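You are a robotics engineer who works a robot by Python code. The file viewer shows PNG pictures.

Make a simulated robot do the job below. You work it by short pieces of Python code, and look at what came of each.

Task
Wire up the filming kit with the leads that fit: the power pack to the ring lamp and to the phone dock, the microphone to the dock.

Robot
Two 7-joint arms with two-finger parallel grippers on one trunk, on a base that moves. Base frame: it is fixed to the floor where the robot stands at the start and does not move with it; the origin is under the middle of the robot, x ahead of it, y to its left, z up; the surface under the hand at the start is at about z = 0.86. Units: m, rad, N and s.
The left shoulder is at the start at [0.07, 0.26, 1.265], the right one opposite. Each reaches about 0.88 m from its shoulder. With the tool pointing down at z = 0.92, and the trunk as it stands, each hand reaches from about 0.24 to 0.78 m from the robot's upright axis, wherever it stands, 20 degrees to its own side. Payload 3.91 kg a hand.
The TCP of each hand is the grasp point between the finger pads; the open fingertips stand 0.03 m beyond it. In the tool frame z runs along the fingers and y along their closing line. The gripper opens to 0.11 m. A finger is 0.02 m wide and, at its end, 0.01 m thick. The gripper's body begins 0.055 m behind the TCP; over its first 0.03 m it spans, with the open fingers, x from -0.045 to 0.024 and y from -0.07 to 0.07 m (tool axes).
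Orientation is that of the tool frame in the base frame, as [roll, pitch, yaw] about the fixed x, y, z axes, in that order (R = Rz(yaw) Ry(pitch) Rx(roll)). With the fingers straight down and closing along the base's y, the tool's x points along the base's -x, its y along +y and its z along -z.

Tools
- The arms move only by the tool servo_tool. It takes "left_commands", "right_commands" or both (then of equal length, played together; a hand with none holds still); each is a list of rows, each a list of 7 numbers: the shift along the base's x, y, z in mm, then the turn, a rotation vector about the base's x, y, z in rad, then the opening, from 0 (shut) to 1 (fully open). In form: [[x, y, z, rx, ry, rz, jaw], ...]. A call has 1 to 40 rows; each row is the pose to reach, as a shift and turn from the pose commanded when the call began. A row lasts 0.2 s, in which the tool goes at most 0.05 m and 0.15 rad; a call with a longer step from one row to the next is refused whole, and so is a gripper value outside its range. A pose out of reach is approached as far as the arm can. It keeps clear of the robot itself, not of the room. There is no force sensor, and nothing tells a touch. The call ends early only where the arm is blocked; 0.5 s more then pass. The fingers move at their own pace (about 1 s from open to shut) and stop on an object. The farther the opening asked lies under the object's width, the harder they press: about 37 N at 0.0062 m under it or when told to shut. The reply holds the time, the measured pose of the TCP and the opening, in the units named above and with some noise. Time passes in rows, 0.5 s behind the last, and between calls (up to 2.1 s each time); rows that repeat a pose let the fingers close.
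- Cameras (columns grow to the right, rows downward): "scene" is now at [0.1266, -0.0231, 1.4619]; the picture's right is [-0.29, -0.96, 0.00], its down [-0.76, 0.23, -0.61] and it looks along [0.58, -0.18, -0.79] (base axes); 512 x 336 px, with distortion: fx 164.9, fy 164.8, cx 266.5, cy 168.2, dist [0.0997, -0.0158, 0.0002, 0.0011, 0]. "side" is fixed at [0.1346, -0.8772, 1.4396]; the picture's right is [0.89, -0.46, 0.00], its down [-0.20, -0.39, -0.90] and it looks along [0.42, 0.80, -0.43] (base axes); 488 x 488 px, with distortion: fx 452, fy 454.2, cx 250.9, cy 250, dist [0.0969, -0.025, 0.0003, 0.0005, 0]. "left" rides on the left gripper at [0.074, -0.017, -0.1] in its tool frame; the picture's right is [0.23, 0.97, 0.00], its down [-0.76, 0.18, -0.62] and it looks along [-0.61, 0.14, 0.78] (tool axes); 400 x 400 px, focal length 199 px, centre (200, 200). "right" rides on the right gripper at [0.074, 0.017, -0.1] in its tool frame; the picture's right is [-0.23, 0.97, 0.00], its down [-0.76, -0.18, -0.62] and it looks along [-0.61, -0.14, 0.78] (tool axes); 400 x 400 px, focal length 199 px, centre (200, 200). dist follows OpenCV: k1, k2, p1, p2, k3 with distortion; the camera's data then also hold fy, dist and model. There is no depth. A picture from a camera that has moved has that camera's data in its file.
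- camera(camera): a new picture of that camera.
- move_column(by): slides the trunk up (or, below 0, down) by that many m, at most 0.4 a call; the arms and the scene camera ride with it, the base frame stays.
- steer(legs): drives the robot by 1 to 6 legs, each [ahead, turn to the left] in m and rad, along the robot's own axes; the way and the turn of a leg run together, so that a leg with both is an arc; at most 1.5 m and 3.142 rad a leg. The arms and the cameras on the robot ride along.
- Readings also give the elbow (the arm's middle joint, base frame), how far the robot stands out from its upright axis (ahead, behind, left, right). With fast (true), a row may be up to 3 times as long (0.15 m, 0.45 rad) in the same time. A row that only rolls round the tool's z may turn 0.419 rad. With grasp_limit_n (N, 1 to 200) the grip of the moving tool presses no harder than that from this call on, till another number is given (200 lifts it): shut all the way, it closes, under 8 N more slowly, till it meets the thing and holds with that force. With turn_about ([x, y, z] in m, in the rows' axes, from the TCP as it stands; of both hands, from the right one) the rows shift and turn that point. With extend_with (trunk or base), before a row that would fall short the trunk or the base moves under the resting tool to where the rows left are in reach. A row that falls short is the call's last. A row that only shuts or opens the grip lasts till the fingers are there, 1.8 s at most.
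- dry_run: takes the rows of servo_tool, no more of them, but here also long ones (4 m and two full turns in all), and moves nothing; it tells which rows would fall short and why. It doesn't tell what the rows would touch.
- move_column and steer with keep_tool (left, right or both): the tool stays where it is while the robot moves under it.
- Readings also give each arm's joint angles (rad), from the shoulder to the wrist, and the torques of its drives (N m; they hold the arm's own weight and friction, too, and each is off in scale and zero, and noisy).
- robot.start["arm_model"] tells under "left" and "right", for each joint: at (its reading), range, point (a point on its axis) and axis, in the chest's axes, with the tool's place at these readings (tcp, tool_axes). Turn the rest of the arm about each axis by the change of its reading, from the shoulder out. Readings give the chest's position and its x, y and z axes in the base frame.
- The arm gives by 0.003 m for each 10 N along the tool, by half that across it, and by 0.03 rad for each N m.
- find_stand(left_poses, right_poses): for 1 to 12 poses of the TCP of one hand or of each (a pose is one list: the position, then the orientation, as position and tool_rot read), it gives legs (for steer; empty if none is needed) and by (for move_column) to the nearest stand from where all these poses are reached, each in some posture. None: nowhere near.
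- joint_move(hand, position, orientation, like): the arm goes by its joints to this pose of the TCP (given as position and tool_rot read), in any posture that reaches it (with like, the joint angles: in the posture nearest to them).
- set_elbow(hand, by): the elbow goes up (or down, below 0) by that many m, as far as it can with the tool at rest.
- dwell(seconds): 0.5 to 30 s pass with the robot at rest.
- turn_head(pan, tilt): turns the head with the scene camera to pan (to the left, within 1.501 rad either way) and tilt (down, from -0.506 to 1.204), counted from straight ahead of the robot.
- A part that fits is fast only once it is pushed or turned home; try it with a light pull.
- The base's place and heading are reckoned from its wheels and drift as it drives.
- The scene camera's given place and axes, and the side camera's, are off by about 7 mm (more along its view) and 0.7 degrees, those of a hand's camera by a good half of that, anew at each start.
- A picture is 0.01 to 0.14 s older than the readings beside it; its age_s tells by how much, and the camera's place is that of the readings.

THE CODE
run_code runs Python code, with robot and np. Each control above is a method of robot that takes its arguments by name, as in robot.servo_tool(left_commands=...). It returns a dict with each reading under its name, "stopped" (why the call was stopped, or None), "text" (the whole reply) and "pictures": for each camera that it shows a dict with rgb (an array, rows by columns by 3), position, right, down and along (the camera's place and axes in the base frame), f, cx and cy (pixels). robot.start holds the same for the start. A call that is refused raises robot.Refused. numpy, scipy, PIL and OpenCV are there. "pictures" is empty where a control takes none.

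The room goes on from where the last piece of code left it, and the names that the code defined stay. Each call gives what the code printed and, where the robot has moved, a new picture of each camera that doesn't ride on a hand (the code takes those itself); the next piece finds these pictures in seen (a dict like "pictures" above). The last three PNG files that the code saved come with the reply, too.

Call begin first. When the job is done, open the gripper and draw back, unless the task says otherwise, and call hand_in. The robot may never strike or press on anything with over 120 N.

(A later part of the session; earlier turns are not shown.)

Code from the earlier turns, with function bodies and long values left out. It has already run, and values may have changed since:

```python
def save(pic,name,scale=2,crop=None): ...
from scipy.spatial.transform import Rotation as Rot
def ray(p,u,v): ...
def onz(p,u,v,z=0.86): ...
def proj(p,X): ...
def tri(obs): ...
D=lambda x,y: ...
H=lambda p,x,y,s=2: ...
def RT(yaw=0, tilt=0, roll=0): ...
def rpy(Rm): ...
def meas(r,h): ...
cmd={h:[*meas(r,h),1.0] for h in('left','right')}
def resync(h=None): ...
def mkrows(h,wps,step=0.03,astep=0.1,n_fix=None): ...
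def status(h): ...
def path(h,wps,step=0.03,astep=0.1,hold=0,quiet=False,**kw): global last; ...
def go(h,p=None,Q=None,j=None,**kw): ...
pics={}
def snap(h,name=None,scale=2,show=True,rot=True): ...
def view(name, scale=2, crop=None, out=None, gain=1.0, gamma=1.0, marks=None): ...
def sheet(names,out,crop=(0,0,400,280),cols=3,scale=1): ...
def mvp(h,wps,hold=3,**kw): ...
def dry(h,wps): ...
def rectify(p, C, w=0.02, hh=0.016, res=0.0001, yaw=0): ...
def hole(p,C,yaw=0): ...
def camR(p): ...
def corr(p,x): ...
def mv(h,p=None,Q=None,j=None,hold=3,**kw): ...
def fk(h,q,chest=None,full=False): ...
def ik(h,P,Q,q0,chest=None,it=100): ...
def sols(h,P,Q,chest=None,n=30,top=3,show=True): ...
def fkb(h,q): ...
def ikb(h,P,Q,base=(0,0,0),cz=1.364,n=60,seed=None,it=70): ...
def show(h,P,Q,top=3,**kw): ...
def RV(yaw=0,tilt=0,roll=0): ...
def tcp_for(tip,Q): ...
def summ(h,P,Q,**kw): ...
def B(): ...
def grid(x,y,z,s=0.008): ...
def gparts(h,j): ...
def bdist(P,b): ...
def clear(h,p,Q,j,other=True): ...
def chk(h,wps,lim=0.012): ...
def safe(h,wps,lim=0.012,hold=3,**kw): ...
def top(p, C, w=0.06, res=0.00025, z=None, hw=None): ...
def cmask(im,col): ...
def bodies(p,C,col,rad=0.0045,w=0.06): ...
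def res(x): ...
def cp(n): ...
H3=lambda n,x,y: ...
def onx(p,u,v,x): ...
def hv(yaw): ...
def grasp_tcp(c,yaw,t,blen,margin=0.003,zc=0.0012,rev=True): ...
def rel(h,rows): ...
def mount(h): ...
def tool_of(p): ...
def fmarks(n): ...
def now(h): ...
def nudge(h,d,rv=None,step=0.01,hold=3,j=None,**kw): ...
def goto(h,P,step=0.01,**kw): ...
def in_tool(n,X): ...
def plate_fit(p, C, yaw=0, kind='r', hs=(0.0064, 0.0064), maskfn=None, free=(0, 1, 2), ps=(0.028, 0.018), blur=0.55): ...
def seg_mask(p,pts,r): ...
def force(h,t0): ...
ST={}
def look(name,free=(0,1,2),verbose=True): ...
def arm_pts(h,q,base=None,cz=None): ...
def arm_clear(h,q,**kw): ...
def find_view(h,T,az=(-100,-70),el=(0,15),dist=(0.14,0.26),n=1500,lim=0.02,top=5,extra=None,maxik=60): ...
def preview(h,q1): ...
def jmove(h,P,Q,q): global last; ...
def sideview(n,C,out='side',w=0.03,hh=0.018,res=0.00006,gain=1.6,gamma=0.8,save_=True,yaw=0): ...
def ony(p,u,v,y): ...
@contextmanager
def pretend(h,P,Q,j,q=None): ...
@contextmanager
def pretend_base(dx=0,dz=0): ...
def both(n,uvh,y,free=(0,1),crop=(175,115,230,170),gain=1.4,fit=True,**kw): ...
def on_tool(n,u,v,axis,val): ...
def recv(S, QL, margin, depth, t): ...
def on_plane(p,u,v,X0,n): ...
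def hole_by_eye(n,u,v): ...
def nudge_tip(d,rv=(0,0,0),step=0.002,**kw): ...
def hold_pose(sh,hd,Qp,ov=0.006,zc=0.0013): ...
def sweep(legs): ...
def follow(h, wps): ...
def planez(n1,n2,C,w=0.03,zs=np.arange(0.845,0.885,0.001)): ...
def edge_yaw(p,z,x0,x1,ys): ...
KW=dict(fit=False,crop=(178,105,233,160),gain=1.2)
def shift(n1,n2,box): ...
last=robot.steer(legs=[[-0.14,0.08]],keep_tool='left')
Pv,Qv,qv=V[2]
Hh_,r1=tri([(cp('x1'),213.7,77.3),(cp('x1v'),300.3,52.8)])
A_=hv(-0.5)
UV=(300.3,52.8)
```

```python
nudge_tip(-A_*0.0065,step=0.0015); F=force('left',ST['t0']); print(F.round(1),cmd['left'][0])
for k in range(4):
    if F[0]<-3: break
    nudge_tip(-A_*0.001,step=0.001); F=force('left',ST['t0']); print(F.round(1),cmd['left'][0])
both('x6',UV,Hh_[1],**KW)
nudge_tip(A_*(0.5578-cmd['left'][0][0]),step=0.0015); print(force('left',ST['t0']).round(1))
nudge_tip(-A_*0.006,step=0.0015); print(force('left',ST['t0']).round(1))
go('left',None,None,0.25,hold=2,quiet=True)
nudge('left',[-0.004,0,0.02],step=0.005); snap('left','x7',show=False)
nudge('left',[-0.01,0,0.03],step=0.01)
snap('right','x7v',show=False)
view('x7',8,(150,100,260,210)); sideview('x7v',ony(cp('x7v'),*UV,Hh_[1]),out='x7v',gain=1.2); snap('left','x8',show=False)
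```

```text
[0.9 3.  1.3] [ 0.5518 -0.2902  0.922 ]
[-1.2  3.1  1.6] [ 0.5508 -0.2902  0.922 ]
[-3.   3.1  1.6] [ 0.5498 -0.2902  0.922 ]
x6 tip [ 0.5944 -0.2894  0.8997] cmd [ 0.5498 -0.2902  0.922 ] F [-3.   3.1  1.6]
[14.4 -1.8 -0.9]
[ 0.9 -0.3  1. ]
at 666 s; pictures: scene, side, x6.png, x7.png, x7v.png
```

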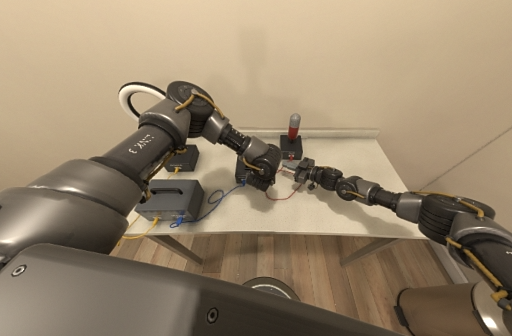

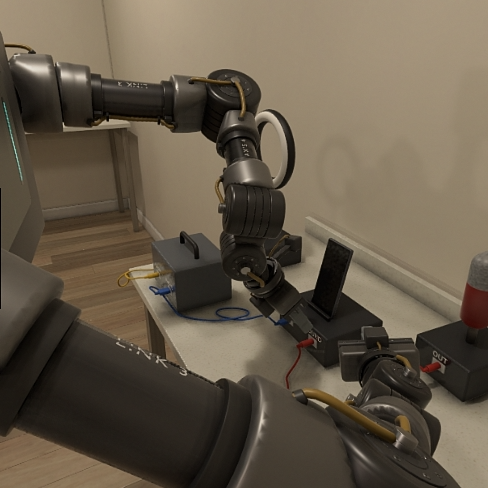

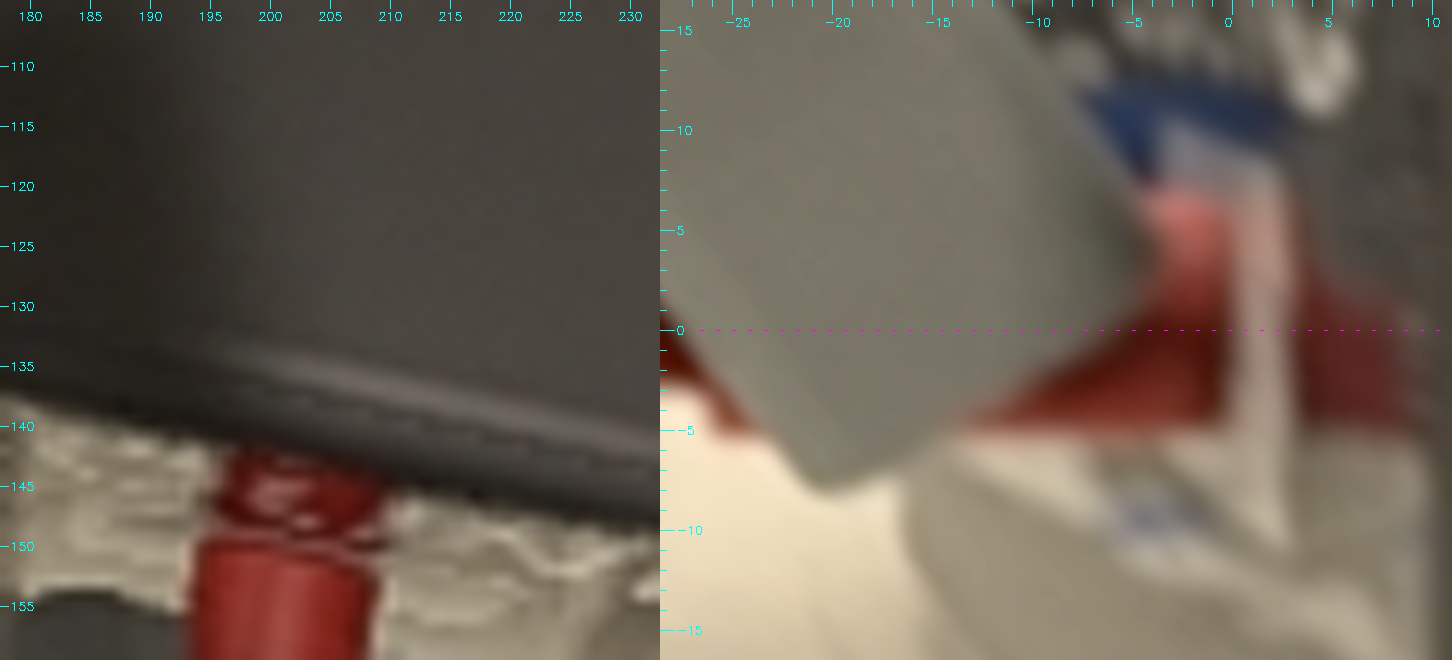

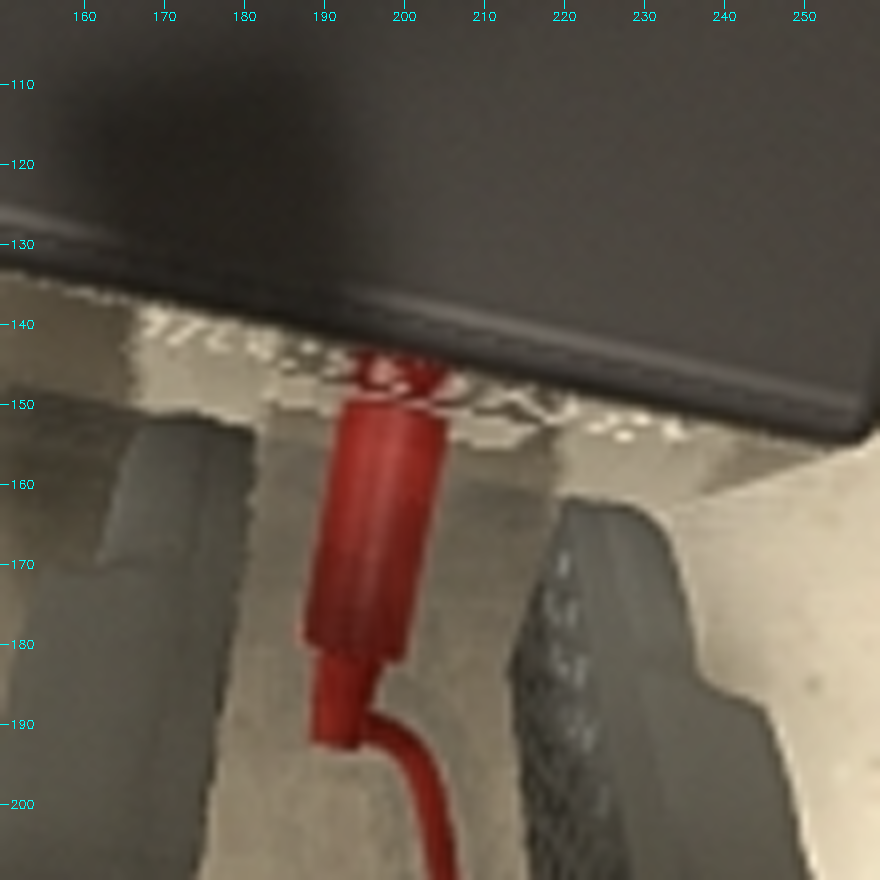

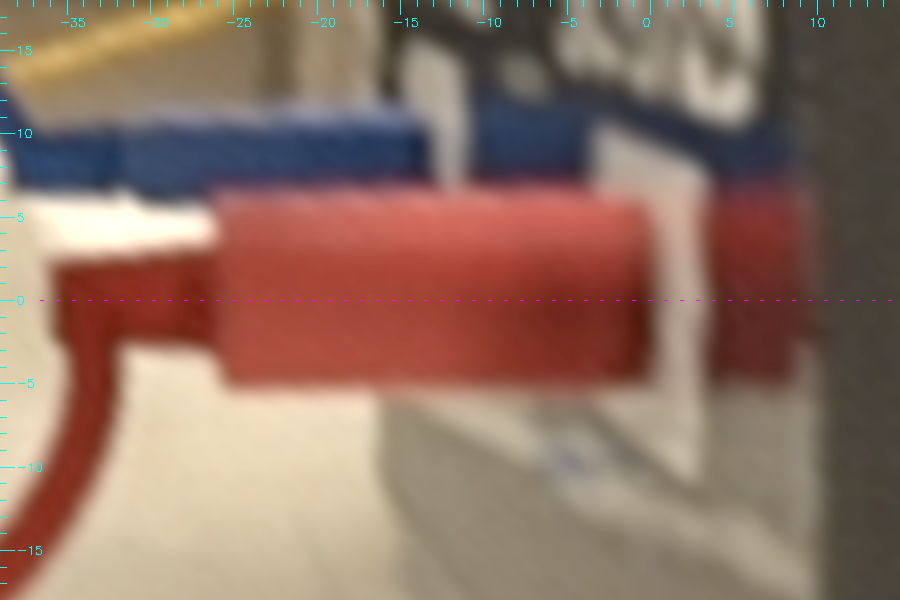

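```python
Pb=np.array([0.5487,-0.2905+0.0858,0.942])
safe('left',[([0.535,-0.205,0.975],None),(Pb,None)],lim=0.004,step=0.012)
ims=[snap('left')['rgb'] for _ in range(3)]
snap('left','x9',show=False); pics['x9']['rgb']=np.mean(ims,0).round().astype(np.uint8); view('x9',12,(165,125,240,205))
```

```text
clear mm: [(7.0, 'fing/dock'), (30.9, 'fing/phone'), (32.6, 'cam/phone')]
dry: every row is in reach
left p=[ 0.5483 -0.2042  0.9412] err_mm=[-0.4  0.5 -0.8] rot_err=[0.004 0.002 0.003] gap=0.0272 q=[1.466, 0.38, -2.176, 1.908, -1.087, -0.902, 0.169] elbow=[0.4903, -0.0228, 1.3028]
at 669 s; pictures: scene, side, x9.png
```

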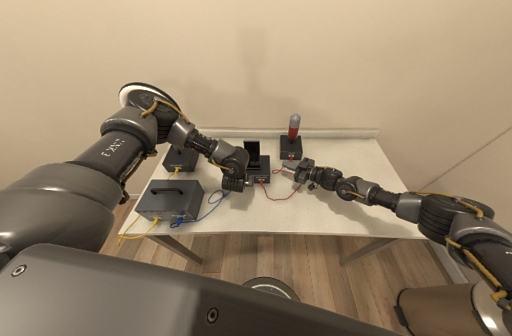

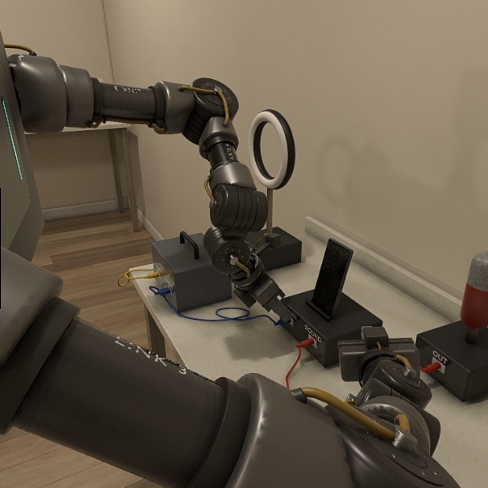

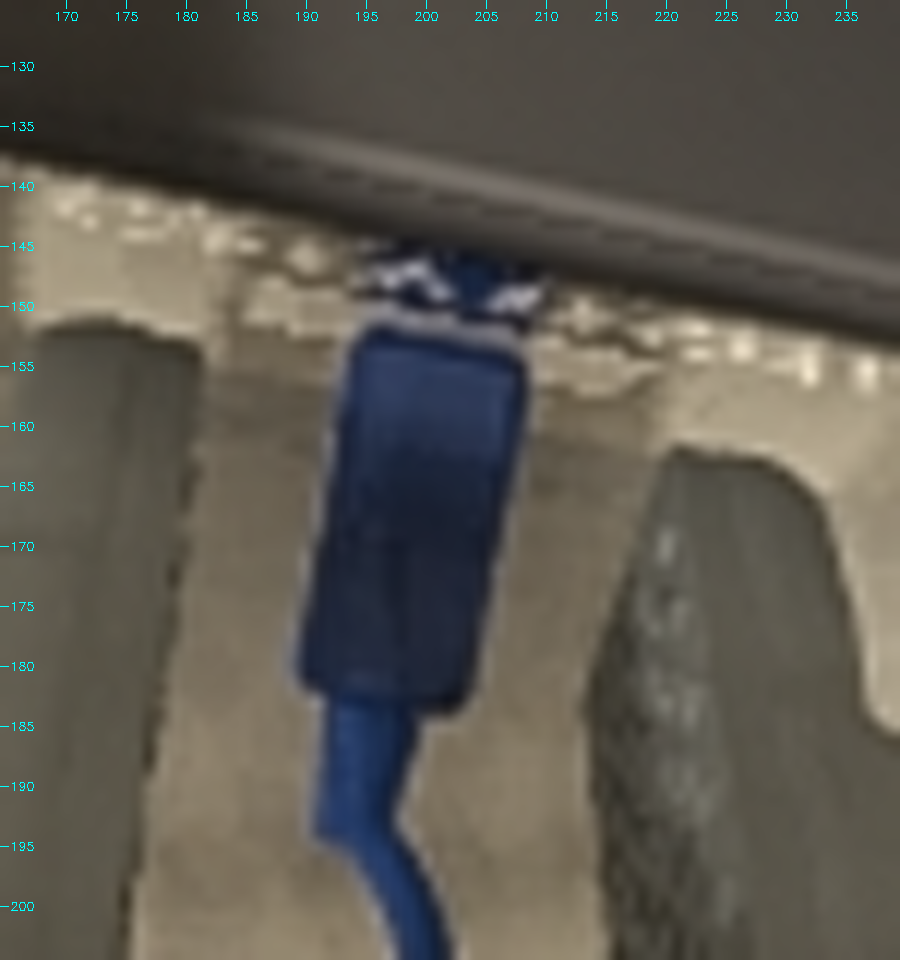

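```python
p=cp('x9'); P9,Q9=tool_of(pics['x9'])
f=onz(p,201.3,152.8,0.9035); r=onz(p,196.2,183,0.9035); print(f,r,np.degrees(np.arctan2(*(f-r)[1::-1])))
Qb=RV(-0.5,30); low=np.array([f[0]-0.004-0.02*np.cos(np.radians(30)),(f[1]+r[1])/2,0.9-0.008]); Pg=low-Qb@[-0.01,0,0.03]
print(Pg)
safe('left',[(Pg+[0,0,0.016],Qb)],lim=0.001,step=0.006); goto('left',Pg+[0,0,0.002],step=0.005)
snap('left','x10',show=False); view('x10',8,(150,110,260,215),marks=fmarks('x10'))
ST['t0']=np.array(last['left_joint torques'])
print(on_tool('x10',201,150,2,0.036))
```

```text
[ 0.5776 -0.2045  0.9035] [ 0.5521 -0.2046  0.9035] 0.2186374173740832
[ 0.5499 -0.2045  0.923 ]
clear mm: [(7.6, 'fing/dock'), (20.0, 'cam/phone'), (31.6, 'fing/phone')]
dry: every row is in reach
left p=[ 0.5487 -0.202   0.9394] err_mm=[-1.2  2.5  0.4] rot_err=[-0.002  0.001  0.002] gap=0.0272 q=[1.478, 0.414, -2.15, 1.881, -1.037, -0.782, 0.077] elbow=[0.4884, -0.0108, 1.3098]
at [ 0.5485 -0.2042  0.925 ] err mm [-1.4  0.2  0. ] tq [20.97, 0.72, 6.47, 2.15, -0.15, -0.59, -0.01]
[ 0.0123 -0.0009  0.036 ]
at 671 s; pictures: scene, side, x10.png
```

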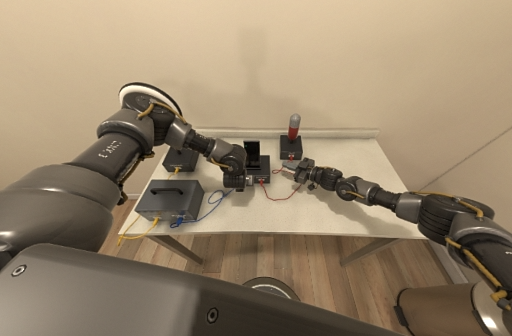

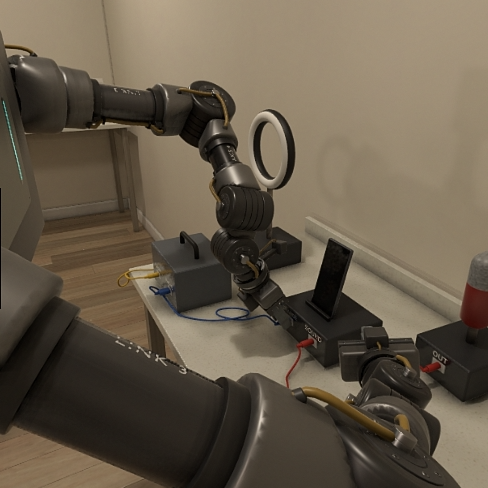

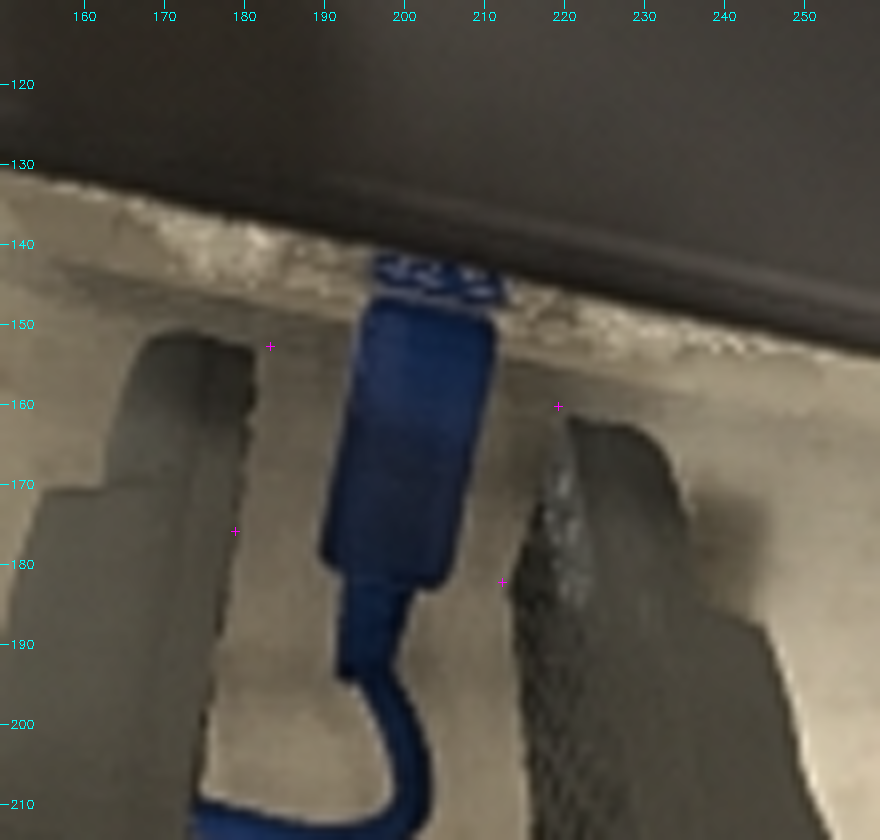

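```python
nudge('left',[0,0,-0.0025],step=0.002); ST['t0']=np.array(last['left_joint torques'])
go('left',None,None,0.0,hold=2,quiet=True); print(last['left_finger_gap'],force('left',ST['t0']).round(1))
snap('left','y1',show=False); x_0=cmd['left'][0][0]
for d in (0.002,0.002,0.001,0.001,0.001,0.001):
    nudge('left',A_*d,step=0.001); F=force('left',ST['t0']); snap('left','y2',show=False); print(cmd['left'][0][0].round(4),F.round(1),shift('y1','y2',(215,125,240,152)))
    if F[0]>13: break
nudge('left',A_*(x_0+0.0005-cmd['left'][0][0]),step=0.0015); snap('left','y3',show=False); print(force('left',ST['t0']).round(1),shift('y1','y3',(215,125,240,152)))
sheet(['y1','y2','y3'],'y123',(185,130,225,165),3,11)
```

```text
0.0117 [ 1.   1.5 -1. ]
0.553 [ 5.7  1.9 -2.2] (np.float64(-0.125), np.float64(0.125), 0.99)
0.555 [11.6  1.9 -1.5] (np.float64(-1.125), np.float64(0.125), 0.98)
0.556 [13.   1.1 -2.1] (np.float64(1.125), np.float64(0.875), 0.98)
0.557 [13.8  0.5 -3. ] (np.float64(1.125), np.float64(1.0), 0.98)
[ 0.5 -0.1 -0.9] (np.float64(-1.125), np.float64(0.125), 0.98)
at 679 s; pictures: scene, side, y123.png
```

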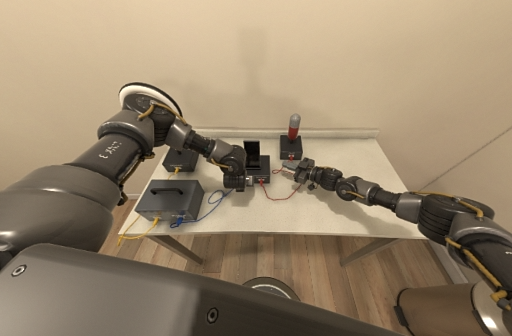

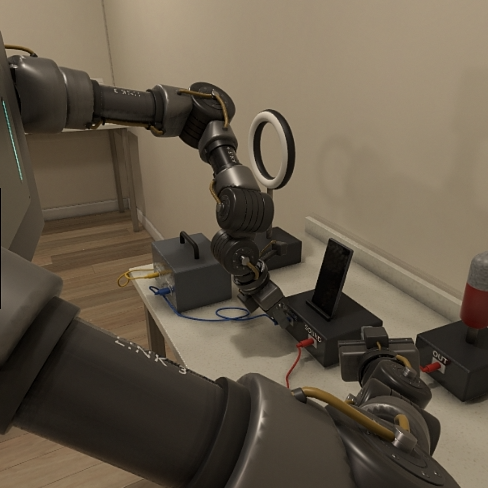

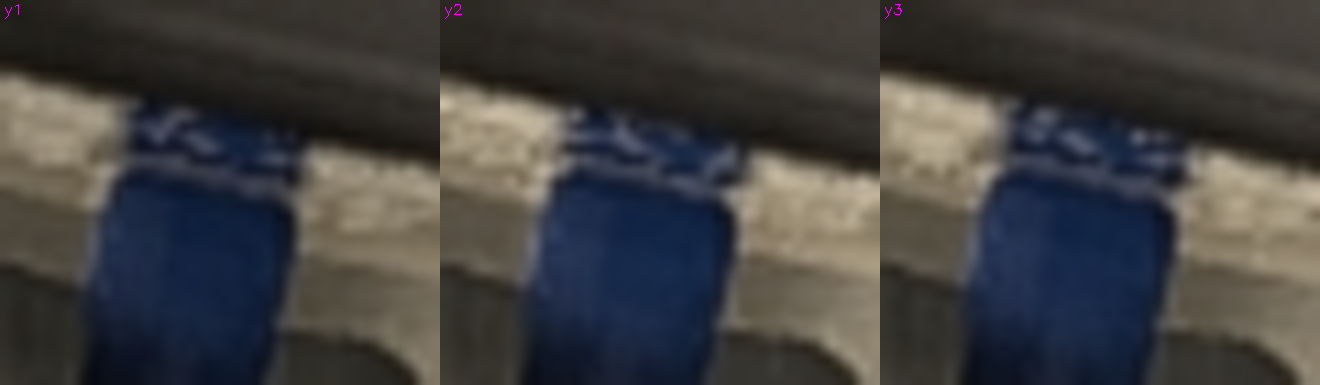

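```python
go('left',None,None,0.25,hold=2,quiet=True)
nudge('left',[-0.005,0,0.025],step=0.005); nudge('left',[-0.02,0,0.04],step=0.01)
safe('right',[(Pv+[-0.04,-0.09,0.06],Qv),([0.48,-0.60,1.10],Qv)],step=0.015)
safe('left',[([0.47,-0.17,1.06],None)],step=0.015)
snap('left','z0',show=False); view('z0',3,(0,0,400,280))
p=robot.camera(camera='side')['pictures']['side']; save(p,'sd.png',3,(100,180,488,460))
```

```text
clear mm: [(40.0, 'cam/table'), (72.7, 'fing/loop'), (85.1, 'fing/dock')]
dry: every row is in reach
right p=[ 0.4808 -0.6006  1.1005] err_mm=[ 0.8 -0.6  0.5] rot_err=[-0.003 -0.003  0.   ] gap=0.0 q=[1.185, 1.012, -1.745, 1.84, 0.089, 0.307, 1.014] elbow=[0.1398, -0.9109, 1.2682]
clear mm: [(66.3, 'fing/phone'), (69.3, 'fing/dock'), (91.4, 'cam/phone')]
dry: every row is in reach
left p=[ 0.4695 -0.1679  1.0589] err_mm=[-0.5  2.1 -1.1] rot_err=[-0.003  0.001  0.001] gap=0.0279 q=[1.813, 0.3, -2.292, 2.423, -1.312, -0.71, 0.764] elbow=[0.4894, -0.0499, 1.433]
at 690 s; pictures: scene, side, z0.png, sd.png
```

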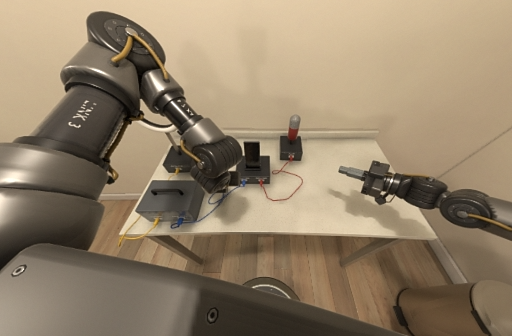

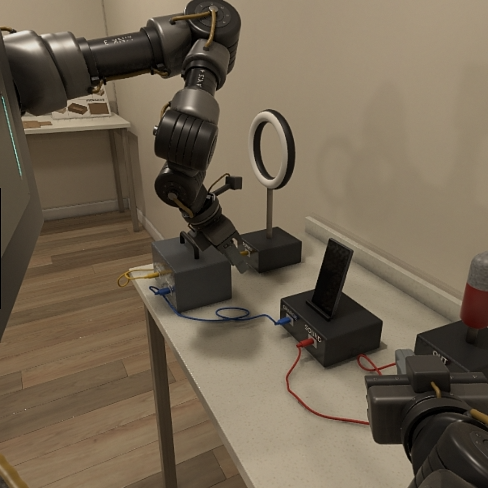

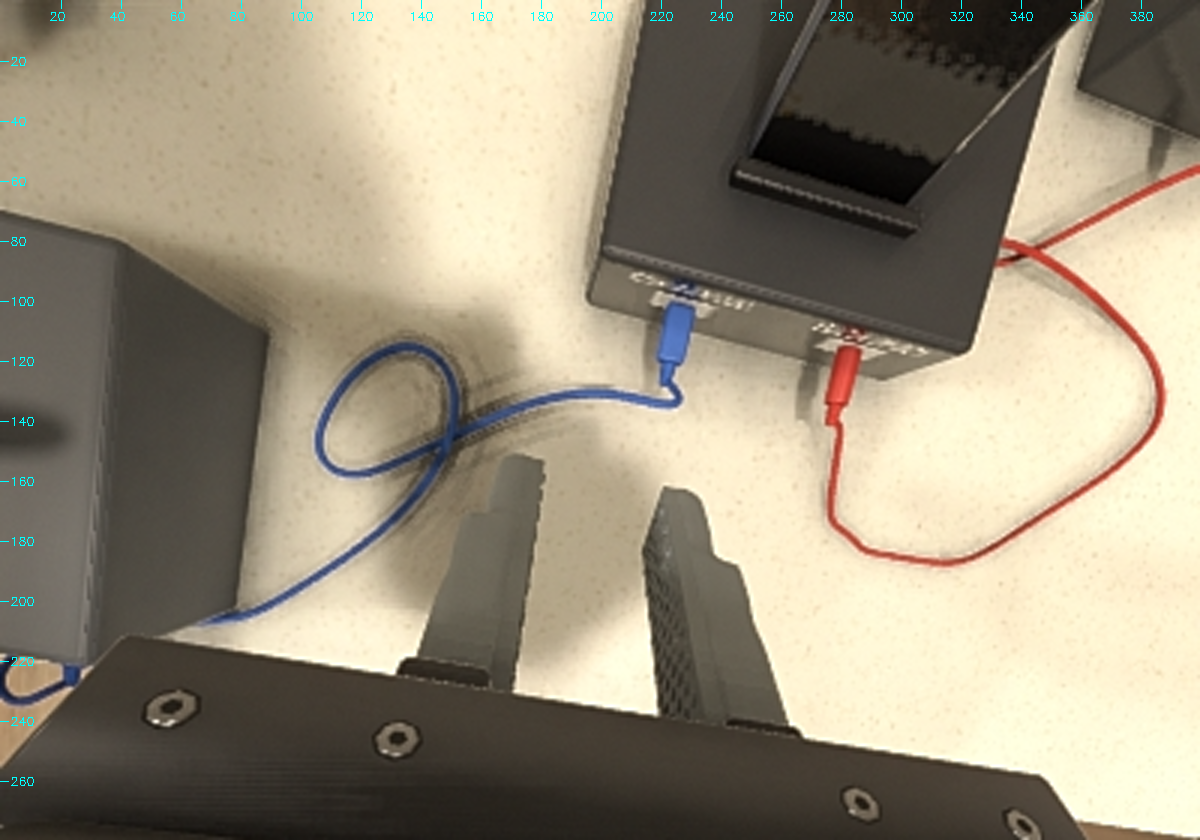

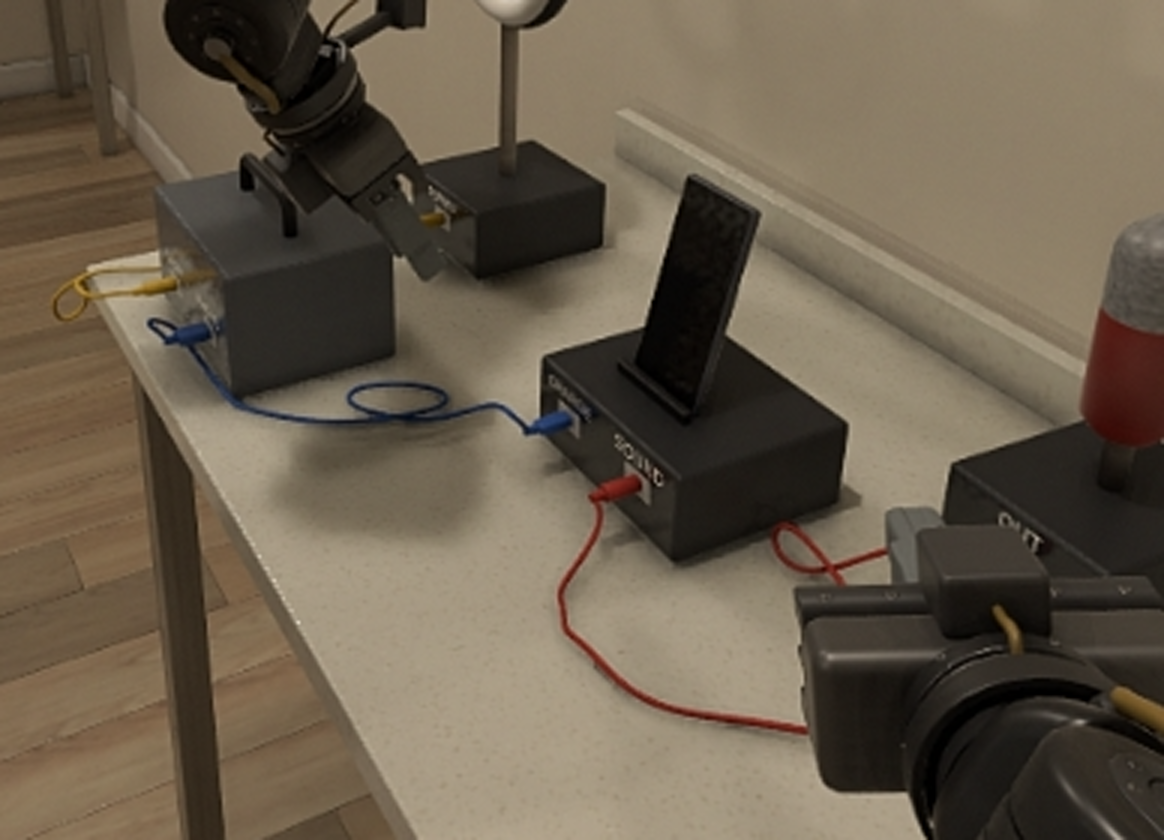

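```python
for nm,P,Q in [('lamp',[0.56,0.10,1.08],RV(0,20)),('lamp2',[0.62,0.02,1.05],RV(90,0)),('pack',[0.37,-0.02,1.05],RV(90,0)),('pack2',[0.35,0.10,1.06],RV(-90,0)),('pack3',[0.40,0.07,1.06],RV(150,0)),('pack4',[0.38,0.03,1.05],RV(90,10,-15))]:
    P=np.array(P); print(nm,[(round(a,3),b,c_) for a,b,c_ in clear('left',P,Q,0.25)[:2]]); o=show('left',P,Q,top=1,seed=last['left_joint angles'],**B())
print(status('left'))
```

```text
lamp [(np.float64(0.059), 'cam', 'ring'), (np.float64(0.087), 'fing', 'pack')]
left [0.56 0.1  1.08] 
    0.34 [ 1.83  1.32 -2.02  1.95 -1.12 -0.27 -0.77] [0.31 0.26 1.38]
lamp2 [(np.float64(0.0), 'body', 'ring'), (np.float64(0.005), 'back', 'ring')]
left [0.62 0.02 1.05] 
    0.31 [ 1.78  0.84 -2.16  1.47 -1.15  0.18  0.84] [0.43 0.14 1.4 ]
pack [(np.float64(0.055), 'fing', 'pack'), (np.float64(0.069), 'fing', 'handle')]
left [ 0.37 -0.02  1.05] 
    0.00 [ 1.85  1.03 -2.24  2.51 -1.2  -0.25  1.61] [0.39 0.2  1.41]
pack2 [(np.float64(0.068), 'fing', 'pack'), (np.float64(0.084), 'fing', 'handle')]
left [0.35 0.1  1.06] 
    0.02 [ 1.8   1.55 -1.99  2.44 -1.45 -0.14 -2.04] [0.23 0.3  1.36]
pack3 [(np.float64(0.043), 'fing', 'handle'), (np.float64(0.065), 'fing', 'pack')]
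left [0.4  0.07 1.06] 
    0.14 [ 1.94  1.35 -2.19  2.33 -1.33 -0.12  2.2 ] [0.29 0.27 1.39]
pack4 [(np.float64(0.048), 'fing', 'handle'), (np.float64(0.054), 'fing', 'pack')]
left [0.38 0.03 1.05] NONE
left p=[ 0.4695 -0.1679  1.0589] err_mm=[-0.5  2.1 -1.1] rot_err=[-0.003  0.001  0.001] gap=0.0279 q=[1.813, 0.3, -2.292, 2.423, -1.312, -0.71, 0.764] elbow=[0.4894, -0.0499, 1.433]
at 690 s; pictures: none, as the robot has not moved
```

```python
wps=[([0.52,-0.08,1.09],RV(0,20)),([0.55,0.06,1.08],RV(0,15)),([0.57,0.10,1.03],RV(0,15))]
follow('left',wps); safe('left',wps,lim=0.025,step=0.02); print(arm_clear('left',last['left_joint angles']))
ims=[snap('left')['rgb'] for _ in range(3)]
snap('left','z1',show=False); pics['z1']['rgb']=np.mean(ims,0).round().astype(np.uint8)
u,v=proj(cp('z1'),[0.655,0.13,0.899])[0]; print(u,v); view('z1',8,(u-60,v-40,u+60,v+60),gamma=0.8)
```

```text
q [ 1.88  1.19 -2.31  1.81 -0.92 -0.18 -0.79] margin 0.26 elbow [0.344 0.237 1.393] worst 0.101 ring
clear mm: [(38.5, 'cam/ring'), (45.7, 'fing/pack'), (78.0, 'fing/handle')]
dry: every row is in reach
left p=[0.5688 0.1011 1.0308] err_mm=[-1.2  1.1  0.8] rot_err=[ 0.    -0.001 -0.001] gap=0.0279 q=[1.81, 1.225, -2.175, 1.834, -0.998, -0.206, -0.794] elbow=[0.3404, 0.2453, 1.3773]
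(np.float64(0.1061520020680789), 'ring')
182.2655564062271 64.96236901015033
at 695 s; pictures: scene, side, z1.png
```

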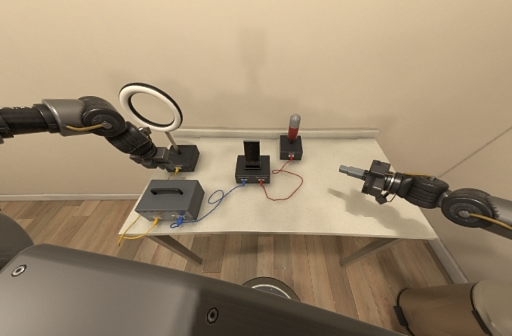

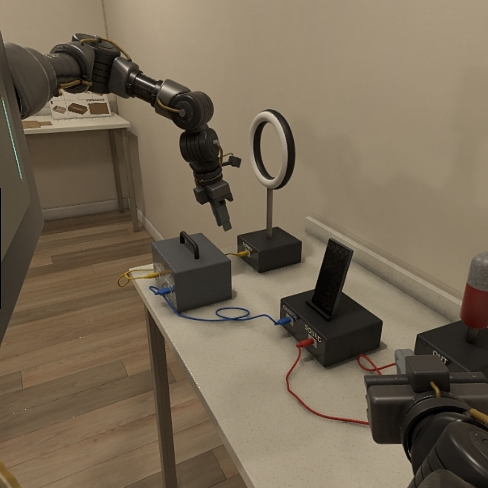

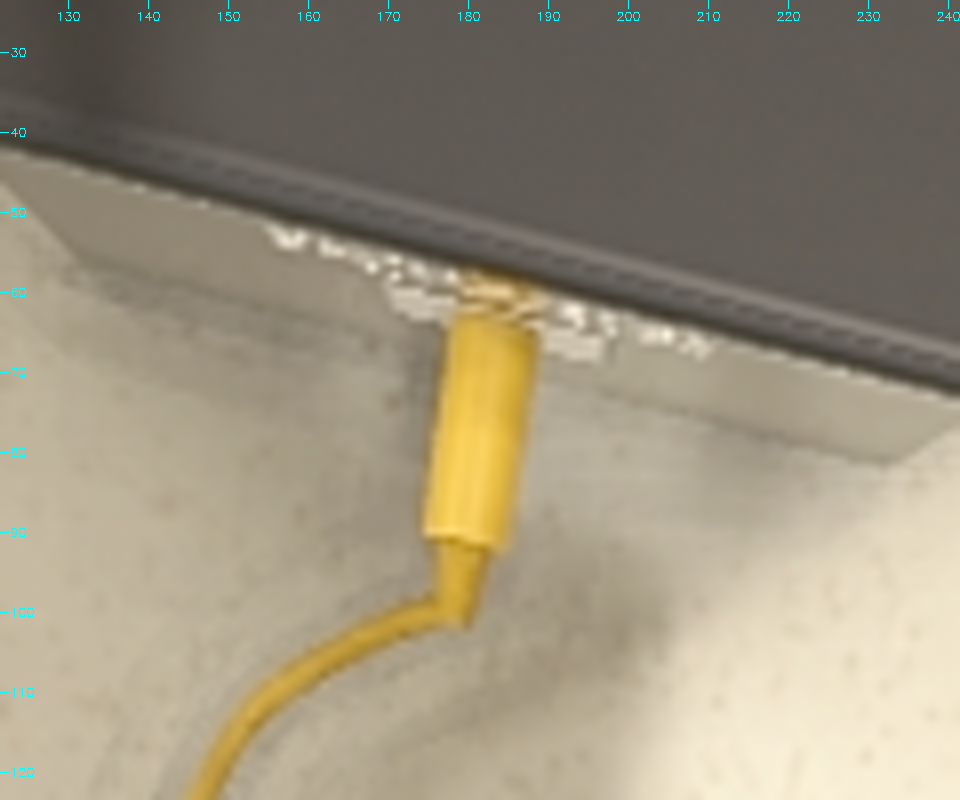

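```python
wps=[([0.52,0.08,1.09],RV(40,5)),([0.48,0.06,1.09],RV(100,0)),([0.43,0.05,1.065],RV(150,0))]
follow('left',wps); safe('left',wps,lim=0.025,step=0.02,astep=0.12); print(arm_clear('left',last['left_joint angles']))
ims=[snap('left')['rgb'] for _ in range(3)]
snap('left','z2',show=False); pics['z2']['rgb']=np.mean(ims,0).round().astype(np.uint8)
u,v=proj(cp('z2'),[0.385,0.076,0.899])[0]; print(u,v); view('z2',8,(u-75,v-60,u+75,v+60),gamma=0.8)
```

```text
q [ 1.87  1.26 -2.07  2.26 -1.34 -0.07  2.23] margin 0.12 elbow [0.325 0.251 1.387] worst 0.103 ring
clear mm: [(35.0, 'fing/handle'), (42.1, 'cam/ring'), (46.4, 'fing/pack')]
dry: every row is in reach
left p=[0.4278 0.0514 1.0655] err_mm=[-2.2  1.4  0.5] rot_err=[ 0.001 -0.004  0.002] gap=0.0279 q=[1.894, 1.26, -2.11, 2.283, -1.332, -0.08, 2.255] elbow=[0.3263, 0.2544, 1.3913]
(np.float64(0.19263079725106963), 'handle')
207.63712310278234 71.8463003230261
at 700 s; pictures: scene, side, z2.png
```

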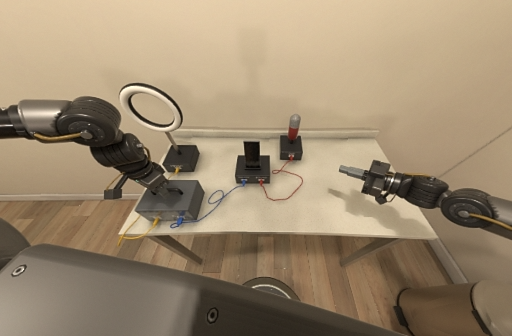

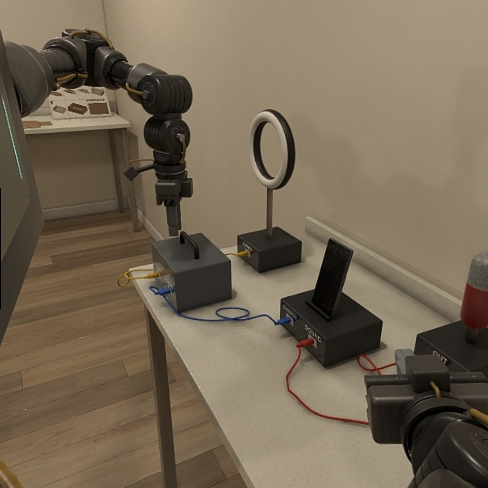

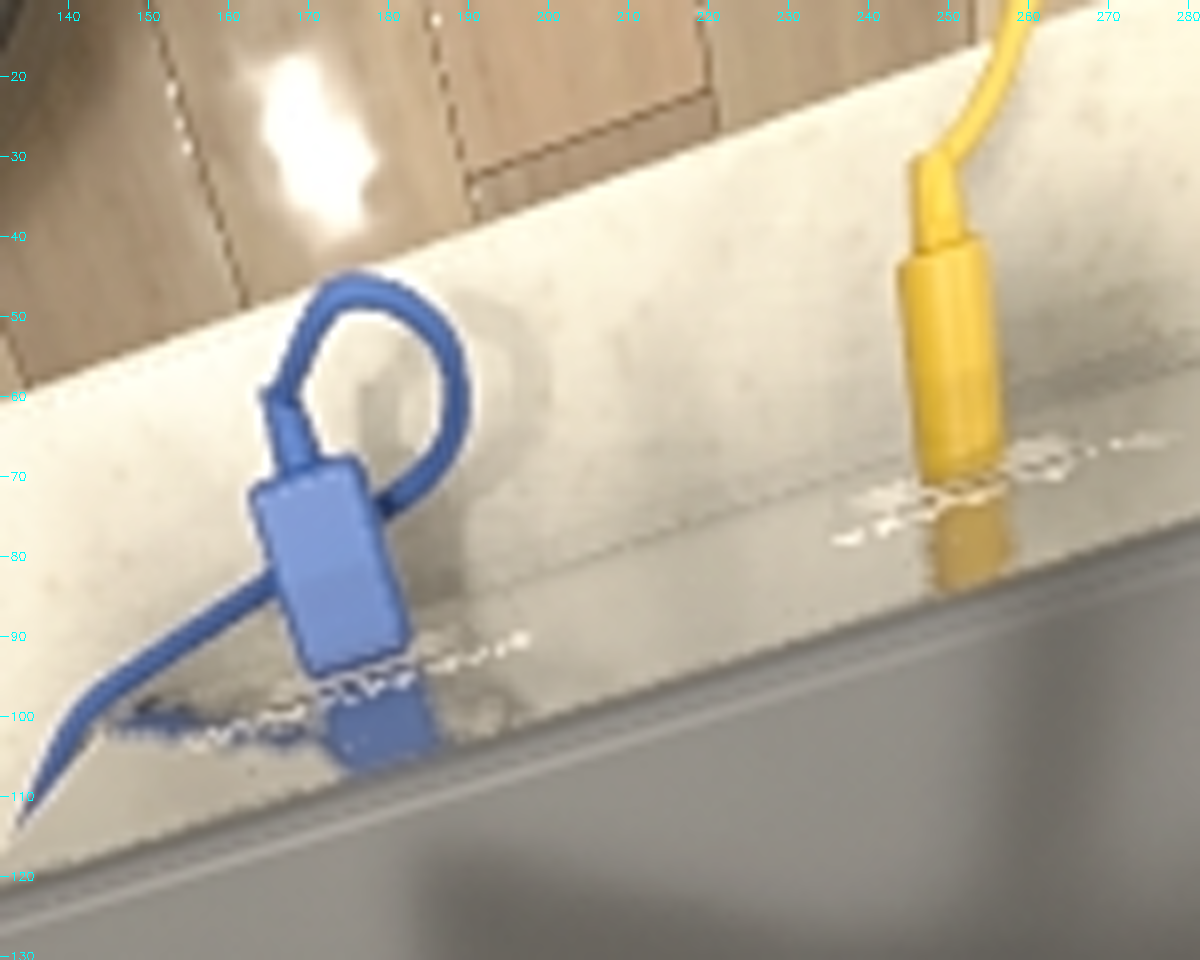

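```python
safe('left',[([0.44,0.02,1.16],RV(90,0)),([0.46,-0.02,1.2],RV(0,10),1.0)],lim=0.025,step=0.02,astep=0.12)
Pq,Qq=tool_of(pics['u1v']); Pq=Pq+[0.003,-0.01,0.008]
wps=[(Pq+[-0.05,-0.09,0.05],Qq),(Pq,Qq)]
follow('right',wps); safe('right',wps,lim=0.02,step=0.02)
ims=[snap('right')['rgb'] for _ in range(3)]
snap('right','z3',show=False); pics['z3']['rgb']=np.mean(ims,0).round().astype(np.uint8)
sideview('z3',np.array([0.7425,-0.448,0.9]),out='z3',gain=1.2,w=0.04,hh=0.025,res=0.00008)
safe('right',[(Pq+[-0.06,-0.10,0.07],Qq),([0.45,-0.72,1.14],Qq,1.0)],step=0.02)
```

```text
clear mm: [(43.6, 'fing/handle'), (78.6, 'fing/pack'), (128.6, 'body/handle')]
dry: every row is in reach
left p=[ 0.4586 -0.018   1.2013] err_mm=[-1.4  2.   1.3] rot_err=[0.002 0.002 0.006] gap=0.1099 q=[2.347, 1.019, -2.164, 2.419, -1.342, 0.147, -0.028] elbow=[0.3462, 0.2049, 1.502]
q [ 1.18 -1.53 -1.54 -3.41  0.03  3.04  0.81] margin -3.45 elbow [ 0.324 -0.656  1.184] worst 0.012 arm
clear mm: [(31.7, 'cam/table'), (55.5, 'fing/mic'), (56.8, 'fing/micb')]
dry: right hand would fall short: row 5, 6, 7, 8 (row 5: the arm is stretched; short by 0.006 m and 0.0 rad; the last pose is in reach with the trunk moved by -0.15 m; with extend_with the robot looks for a place from which the rows are in reach)
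Traceback (most recent call last):
  File "code189", line 4, in <module>
    follow('right',wps); safe('right',wps,lim=0.02,step=0.02)
                         ~~~~^^^^^^^^^^^^^^^^^^^^^^^^^^^^^^^^
  File "code29", line 44, in safe
    if not dry(h,wps): raise RuntimeError('out of reach')
                       ^^^^^^^^^^^^^^^^^^^^^^^^^^^^^^^^^^
RuntimeError: out of reach
at 705 s; pictures: scene, side
```

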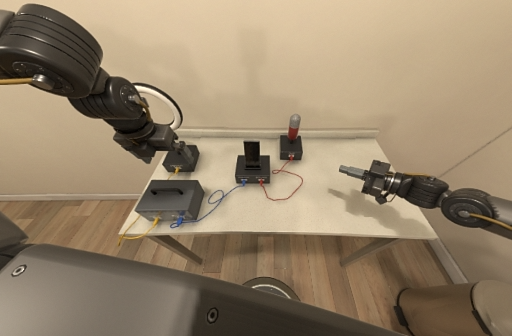

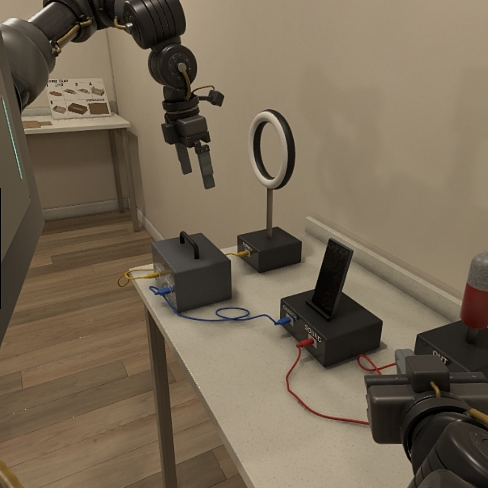

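```python
Pq2=Pq+[-0.042,0.015,0.005]
wps=[(Pq2+[-0.05,-0.08,0.05],Qq),(Pq2,Qq)]
follow('right',wps); safe('right',wps,lim=0.02,step=0.02)
ims=[snap('right')['rgb'] for _ in range(3)]
snap('right','z3',show=False); pics['z3']['rgb']=np.mean(ims,0).round().astype(np.uint8)
sideview('z3',np.array([0.7425,-0.448,0.9]),out='z3',gain=1.2,w=0.04,hh=0.025,res=0.00008)
safe('right',[(Pq2+[-0.06,-0.09,0.07],Qq),([0.45,-0.72,1.14],Qq,1.0)],step=0.02)
```

```text
q [ 1.06  0.09 -1.52  0.2   0.04  1.06  0.8 ] margin 0.16 elbow [ 0.307 -0.691  1.175] worst 0.102 table
clear mm: [(36.7, 'cam/table'), (62.6, 'fing/micb'), (62.8, 'fing/mic')]
dry: right hand would fall short: row 7 (row 7: the arm is stretched; short by 0.006 m and 0.0 rad; the last pose is in reach with the trunk moved by -0.15 m; with extend_with the robot looks for a place from which the rows are in reach)
Traceback (most recent call last):
  File "code190", line 3, in <module>
    follow('right',wps); safe('right',wps,lim=0.02,step=0.02)
                         ~~~~^^^^^^^^^^^^^^^^^^^^^^^^^^^^^^^^
  File "code29", line 44, in safe
    if not dry(h,wps): raise RuntimeError('out of reach')
                       ^^^^^^^^^^^^^^^^^^^^^^^^^^^^^^^^^^
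RuntimeError: out of reach
at 705 s; pictures: scene, side
```

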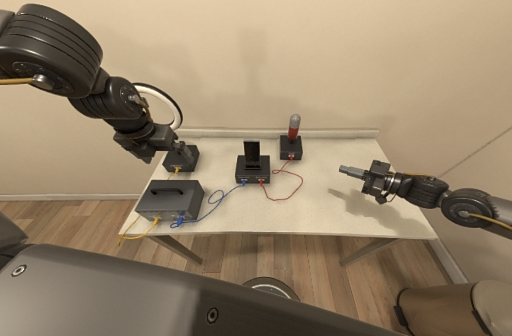

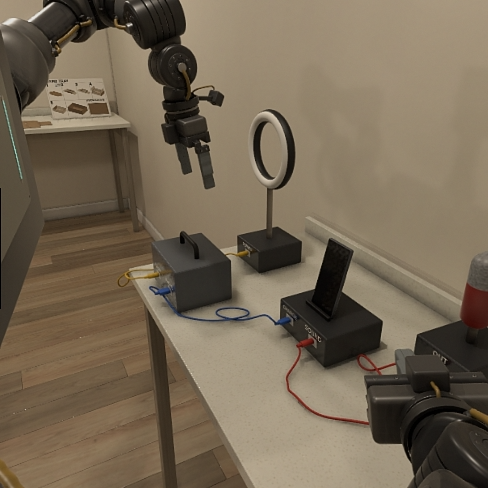

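```python
Qq2=Rot.from_euler('z',-14,degrees=True).as_matrix()@Qq; Pq2=Pq+[-0.035,0.005,0.008]
wps=[(Pq2+[-0.06,-0.06,0.05],Qq2),(Pq2,Qq2)]
follow('right',wps); safe('right',wps,lim=0.02,step=0.02)
ims=[snap('right')['rgb'] for _ in range(3)]
snap('right','z3',show=False); pics['z3']['rgb']=np.mean(ims,0).round().astype(np.uint8)
sideview('z3',np.array([0.7425,-0.448,0.9]),out='z3',gain=1.2,w=0.04,hh=0.025,res=0.00008)
safe('right',[(Pq2+[-0.07,-0.07,0.07],Qq2),([0.45,-0.72,1.14],Qq2,1.0)],step=0.02)
```

```text
q [ 1.03  0.27 -1.63  0.65  0.29  0.55  1.  ] margin 0.62 elbow [ 0.294 -0.71   1.167] worst 0.102 table
clear mm: [(39.7, 'cam/table'), (64.7, 'fing/micb'), (65.7, 'fing/mic')]
dry: every row is in reach
right p=[ 0.7083 -0.5593  1.0017] err_mm=[-1.4 -0.   0.1] rot_err=[-0.002  0.002  0.   ] gap=0.0 q=[1.03, 0.305, -1.599, 0.716, 0.248, 0.522, 0.951] elbow=[0.2958, -0.7191, 1.1666]
clear mm: [(49.7, 'cam/table'), (79.6, 'fing/micb'), (79.7, 'fing/mic')]
dry: every row is in reach
right p=[ 0.4506 -0.7182  1.1399] err_mm=[ 0.6  1.8 -0.1] rot_err=[ 0.002 -0.005 -0.003] gap=0.1097 q=[1.152, 1.278, -1.737, 1.892, 0.272, 0.328, 0.902] elbow=[0.0465, -0.9391, 1.299]
at 714 s; pictures: scene, side, z3.png
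```

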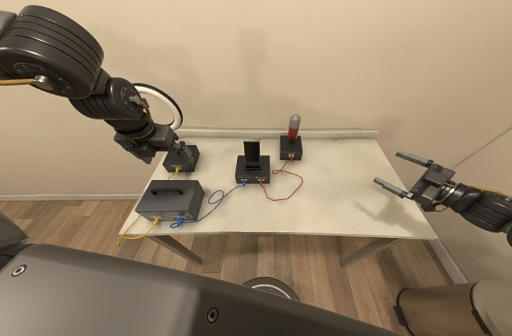

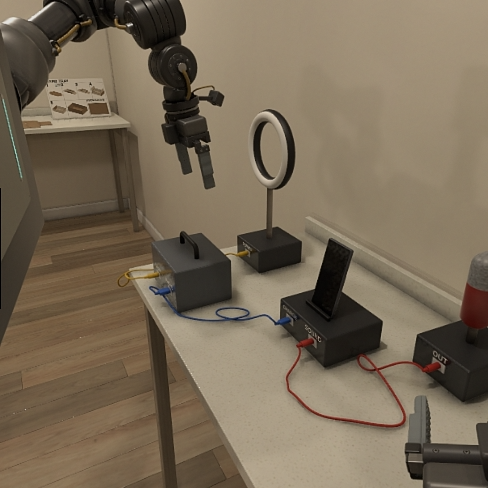

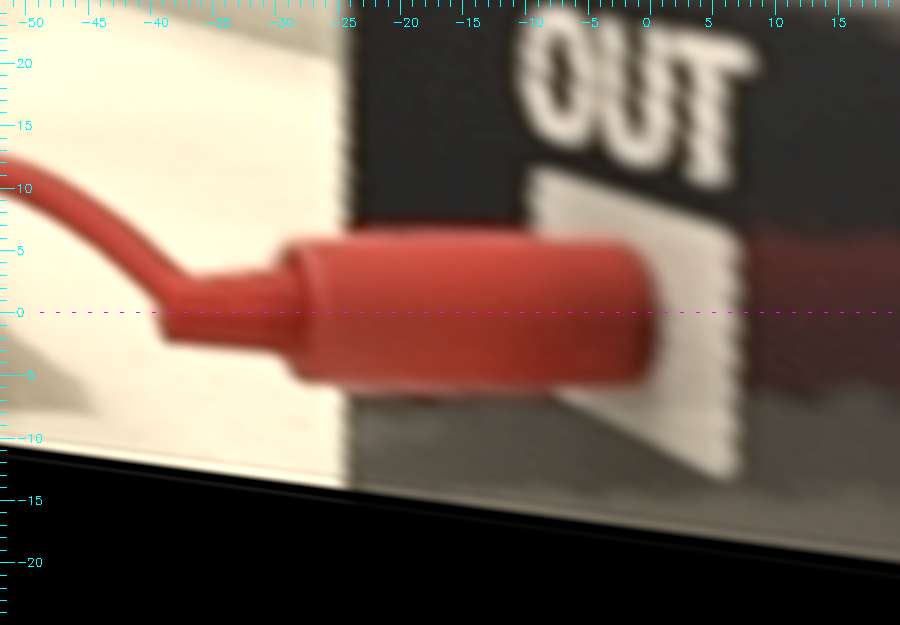

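```python
last=robot.dwell(seconds=4)
a=robot.start['pictures']['side']['rgb']; b=robot.camera(camera='side')['pictures']['side']['rgb']
pics['s0']={'rgb':a}; pics['s1']={'rgb':b}
for nm,box in [('lamp base',(262,232,305,272)),('ring',(248,108,298,190)),('pack',(195,255,235,300)),('dock',(335,305,385,350)),('phone',(318,238,356,290)),('mic',(445,300,478,395))]:
    print(nm,shift('s0','s1',box))
im=np.hstack([a[90:460,100:488],b[90:460,100:488]]); save(im,'cmp.png',2)
print(last['left_finger_gap'],last['right_finger_gap'],last['left_position'],last['right_position'])
```

```text
lamp base (np.float64(0.0), np.float64(0.0), 0.97)
ring (np.float64(0.0), np.float64(0.0), 0.44)
pack (np.float64(0.0), np.float64(0.0), 0.96)
dock (np.float64(0.125), np.float64(0.0), 1.0)
phone (np.float64(0.125), np.float64(0.0), 0.98)
mic (np.float64(0.0), np.float64(0.0), 1.0)
0.1099 0.1097 [0.4586, -0.0181, 1.2012] [0.4509, -0.7182, 1.1398]
at 718 s; pictures: scene, side, cmp.png
```

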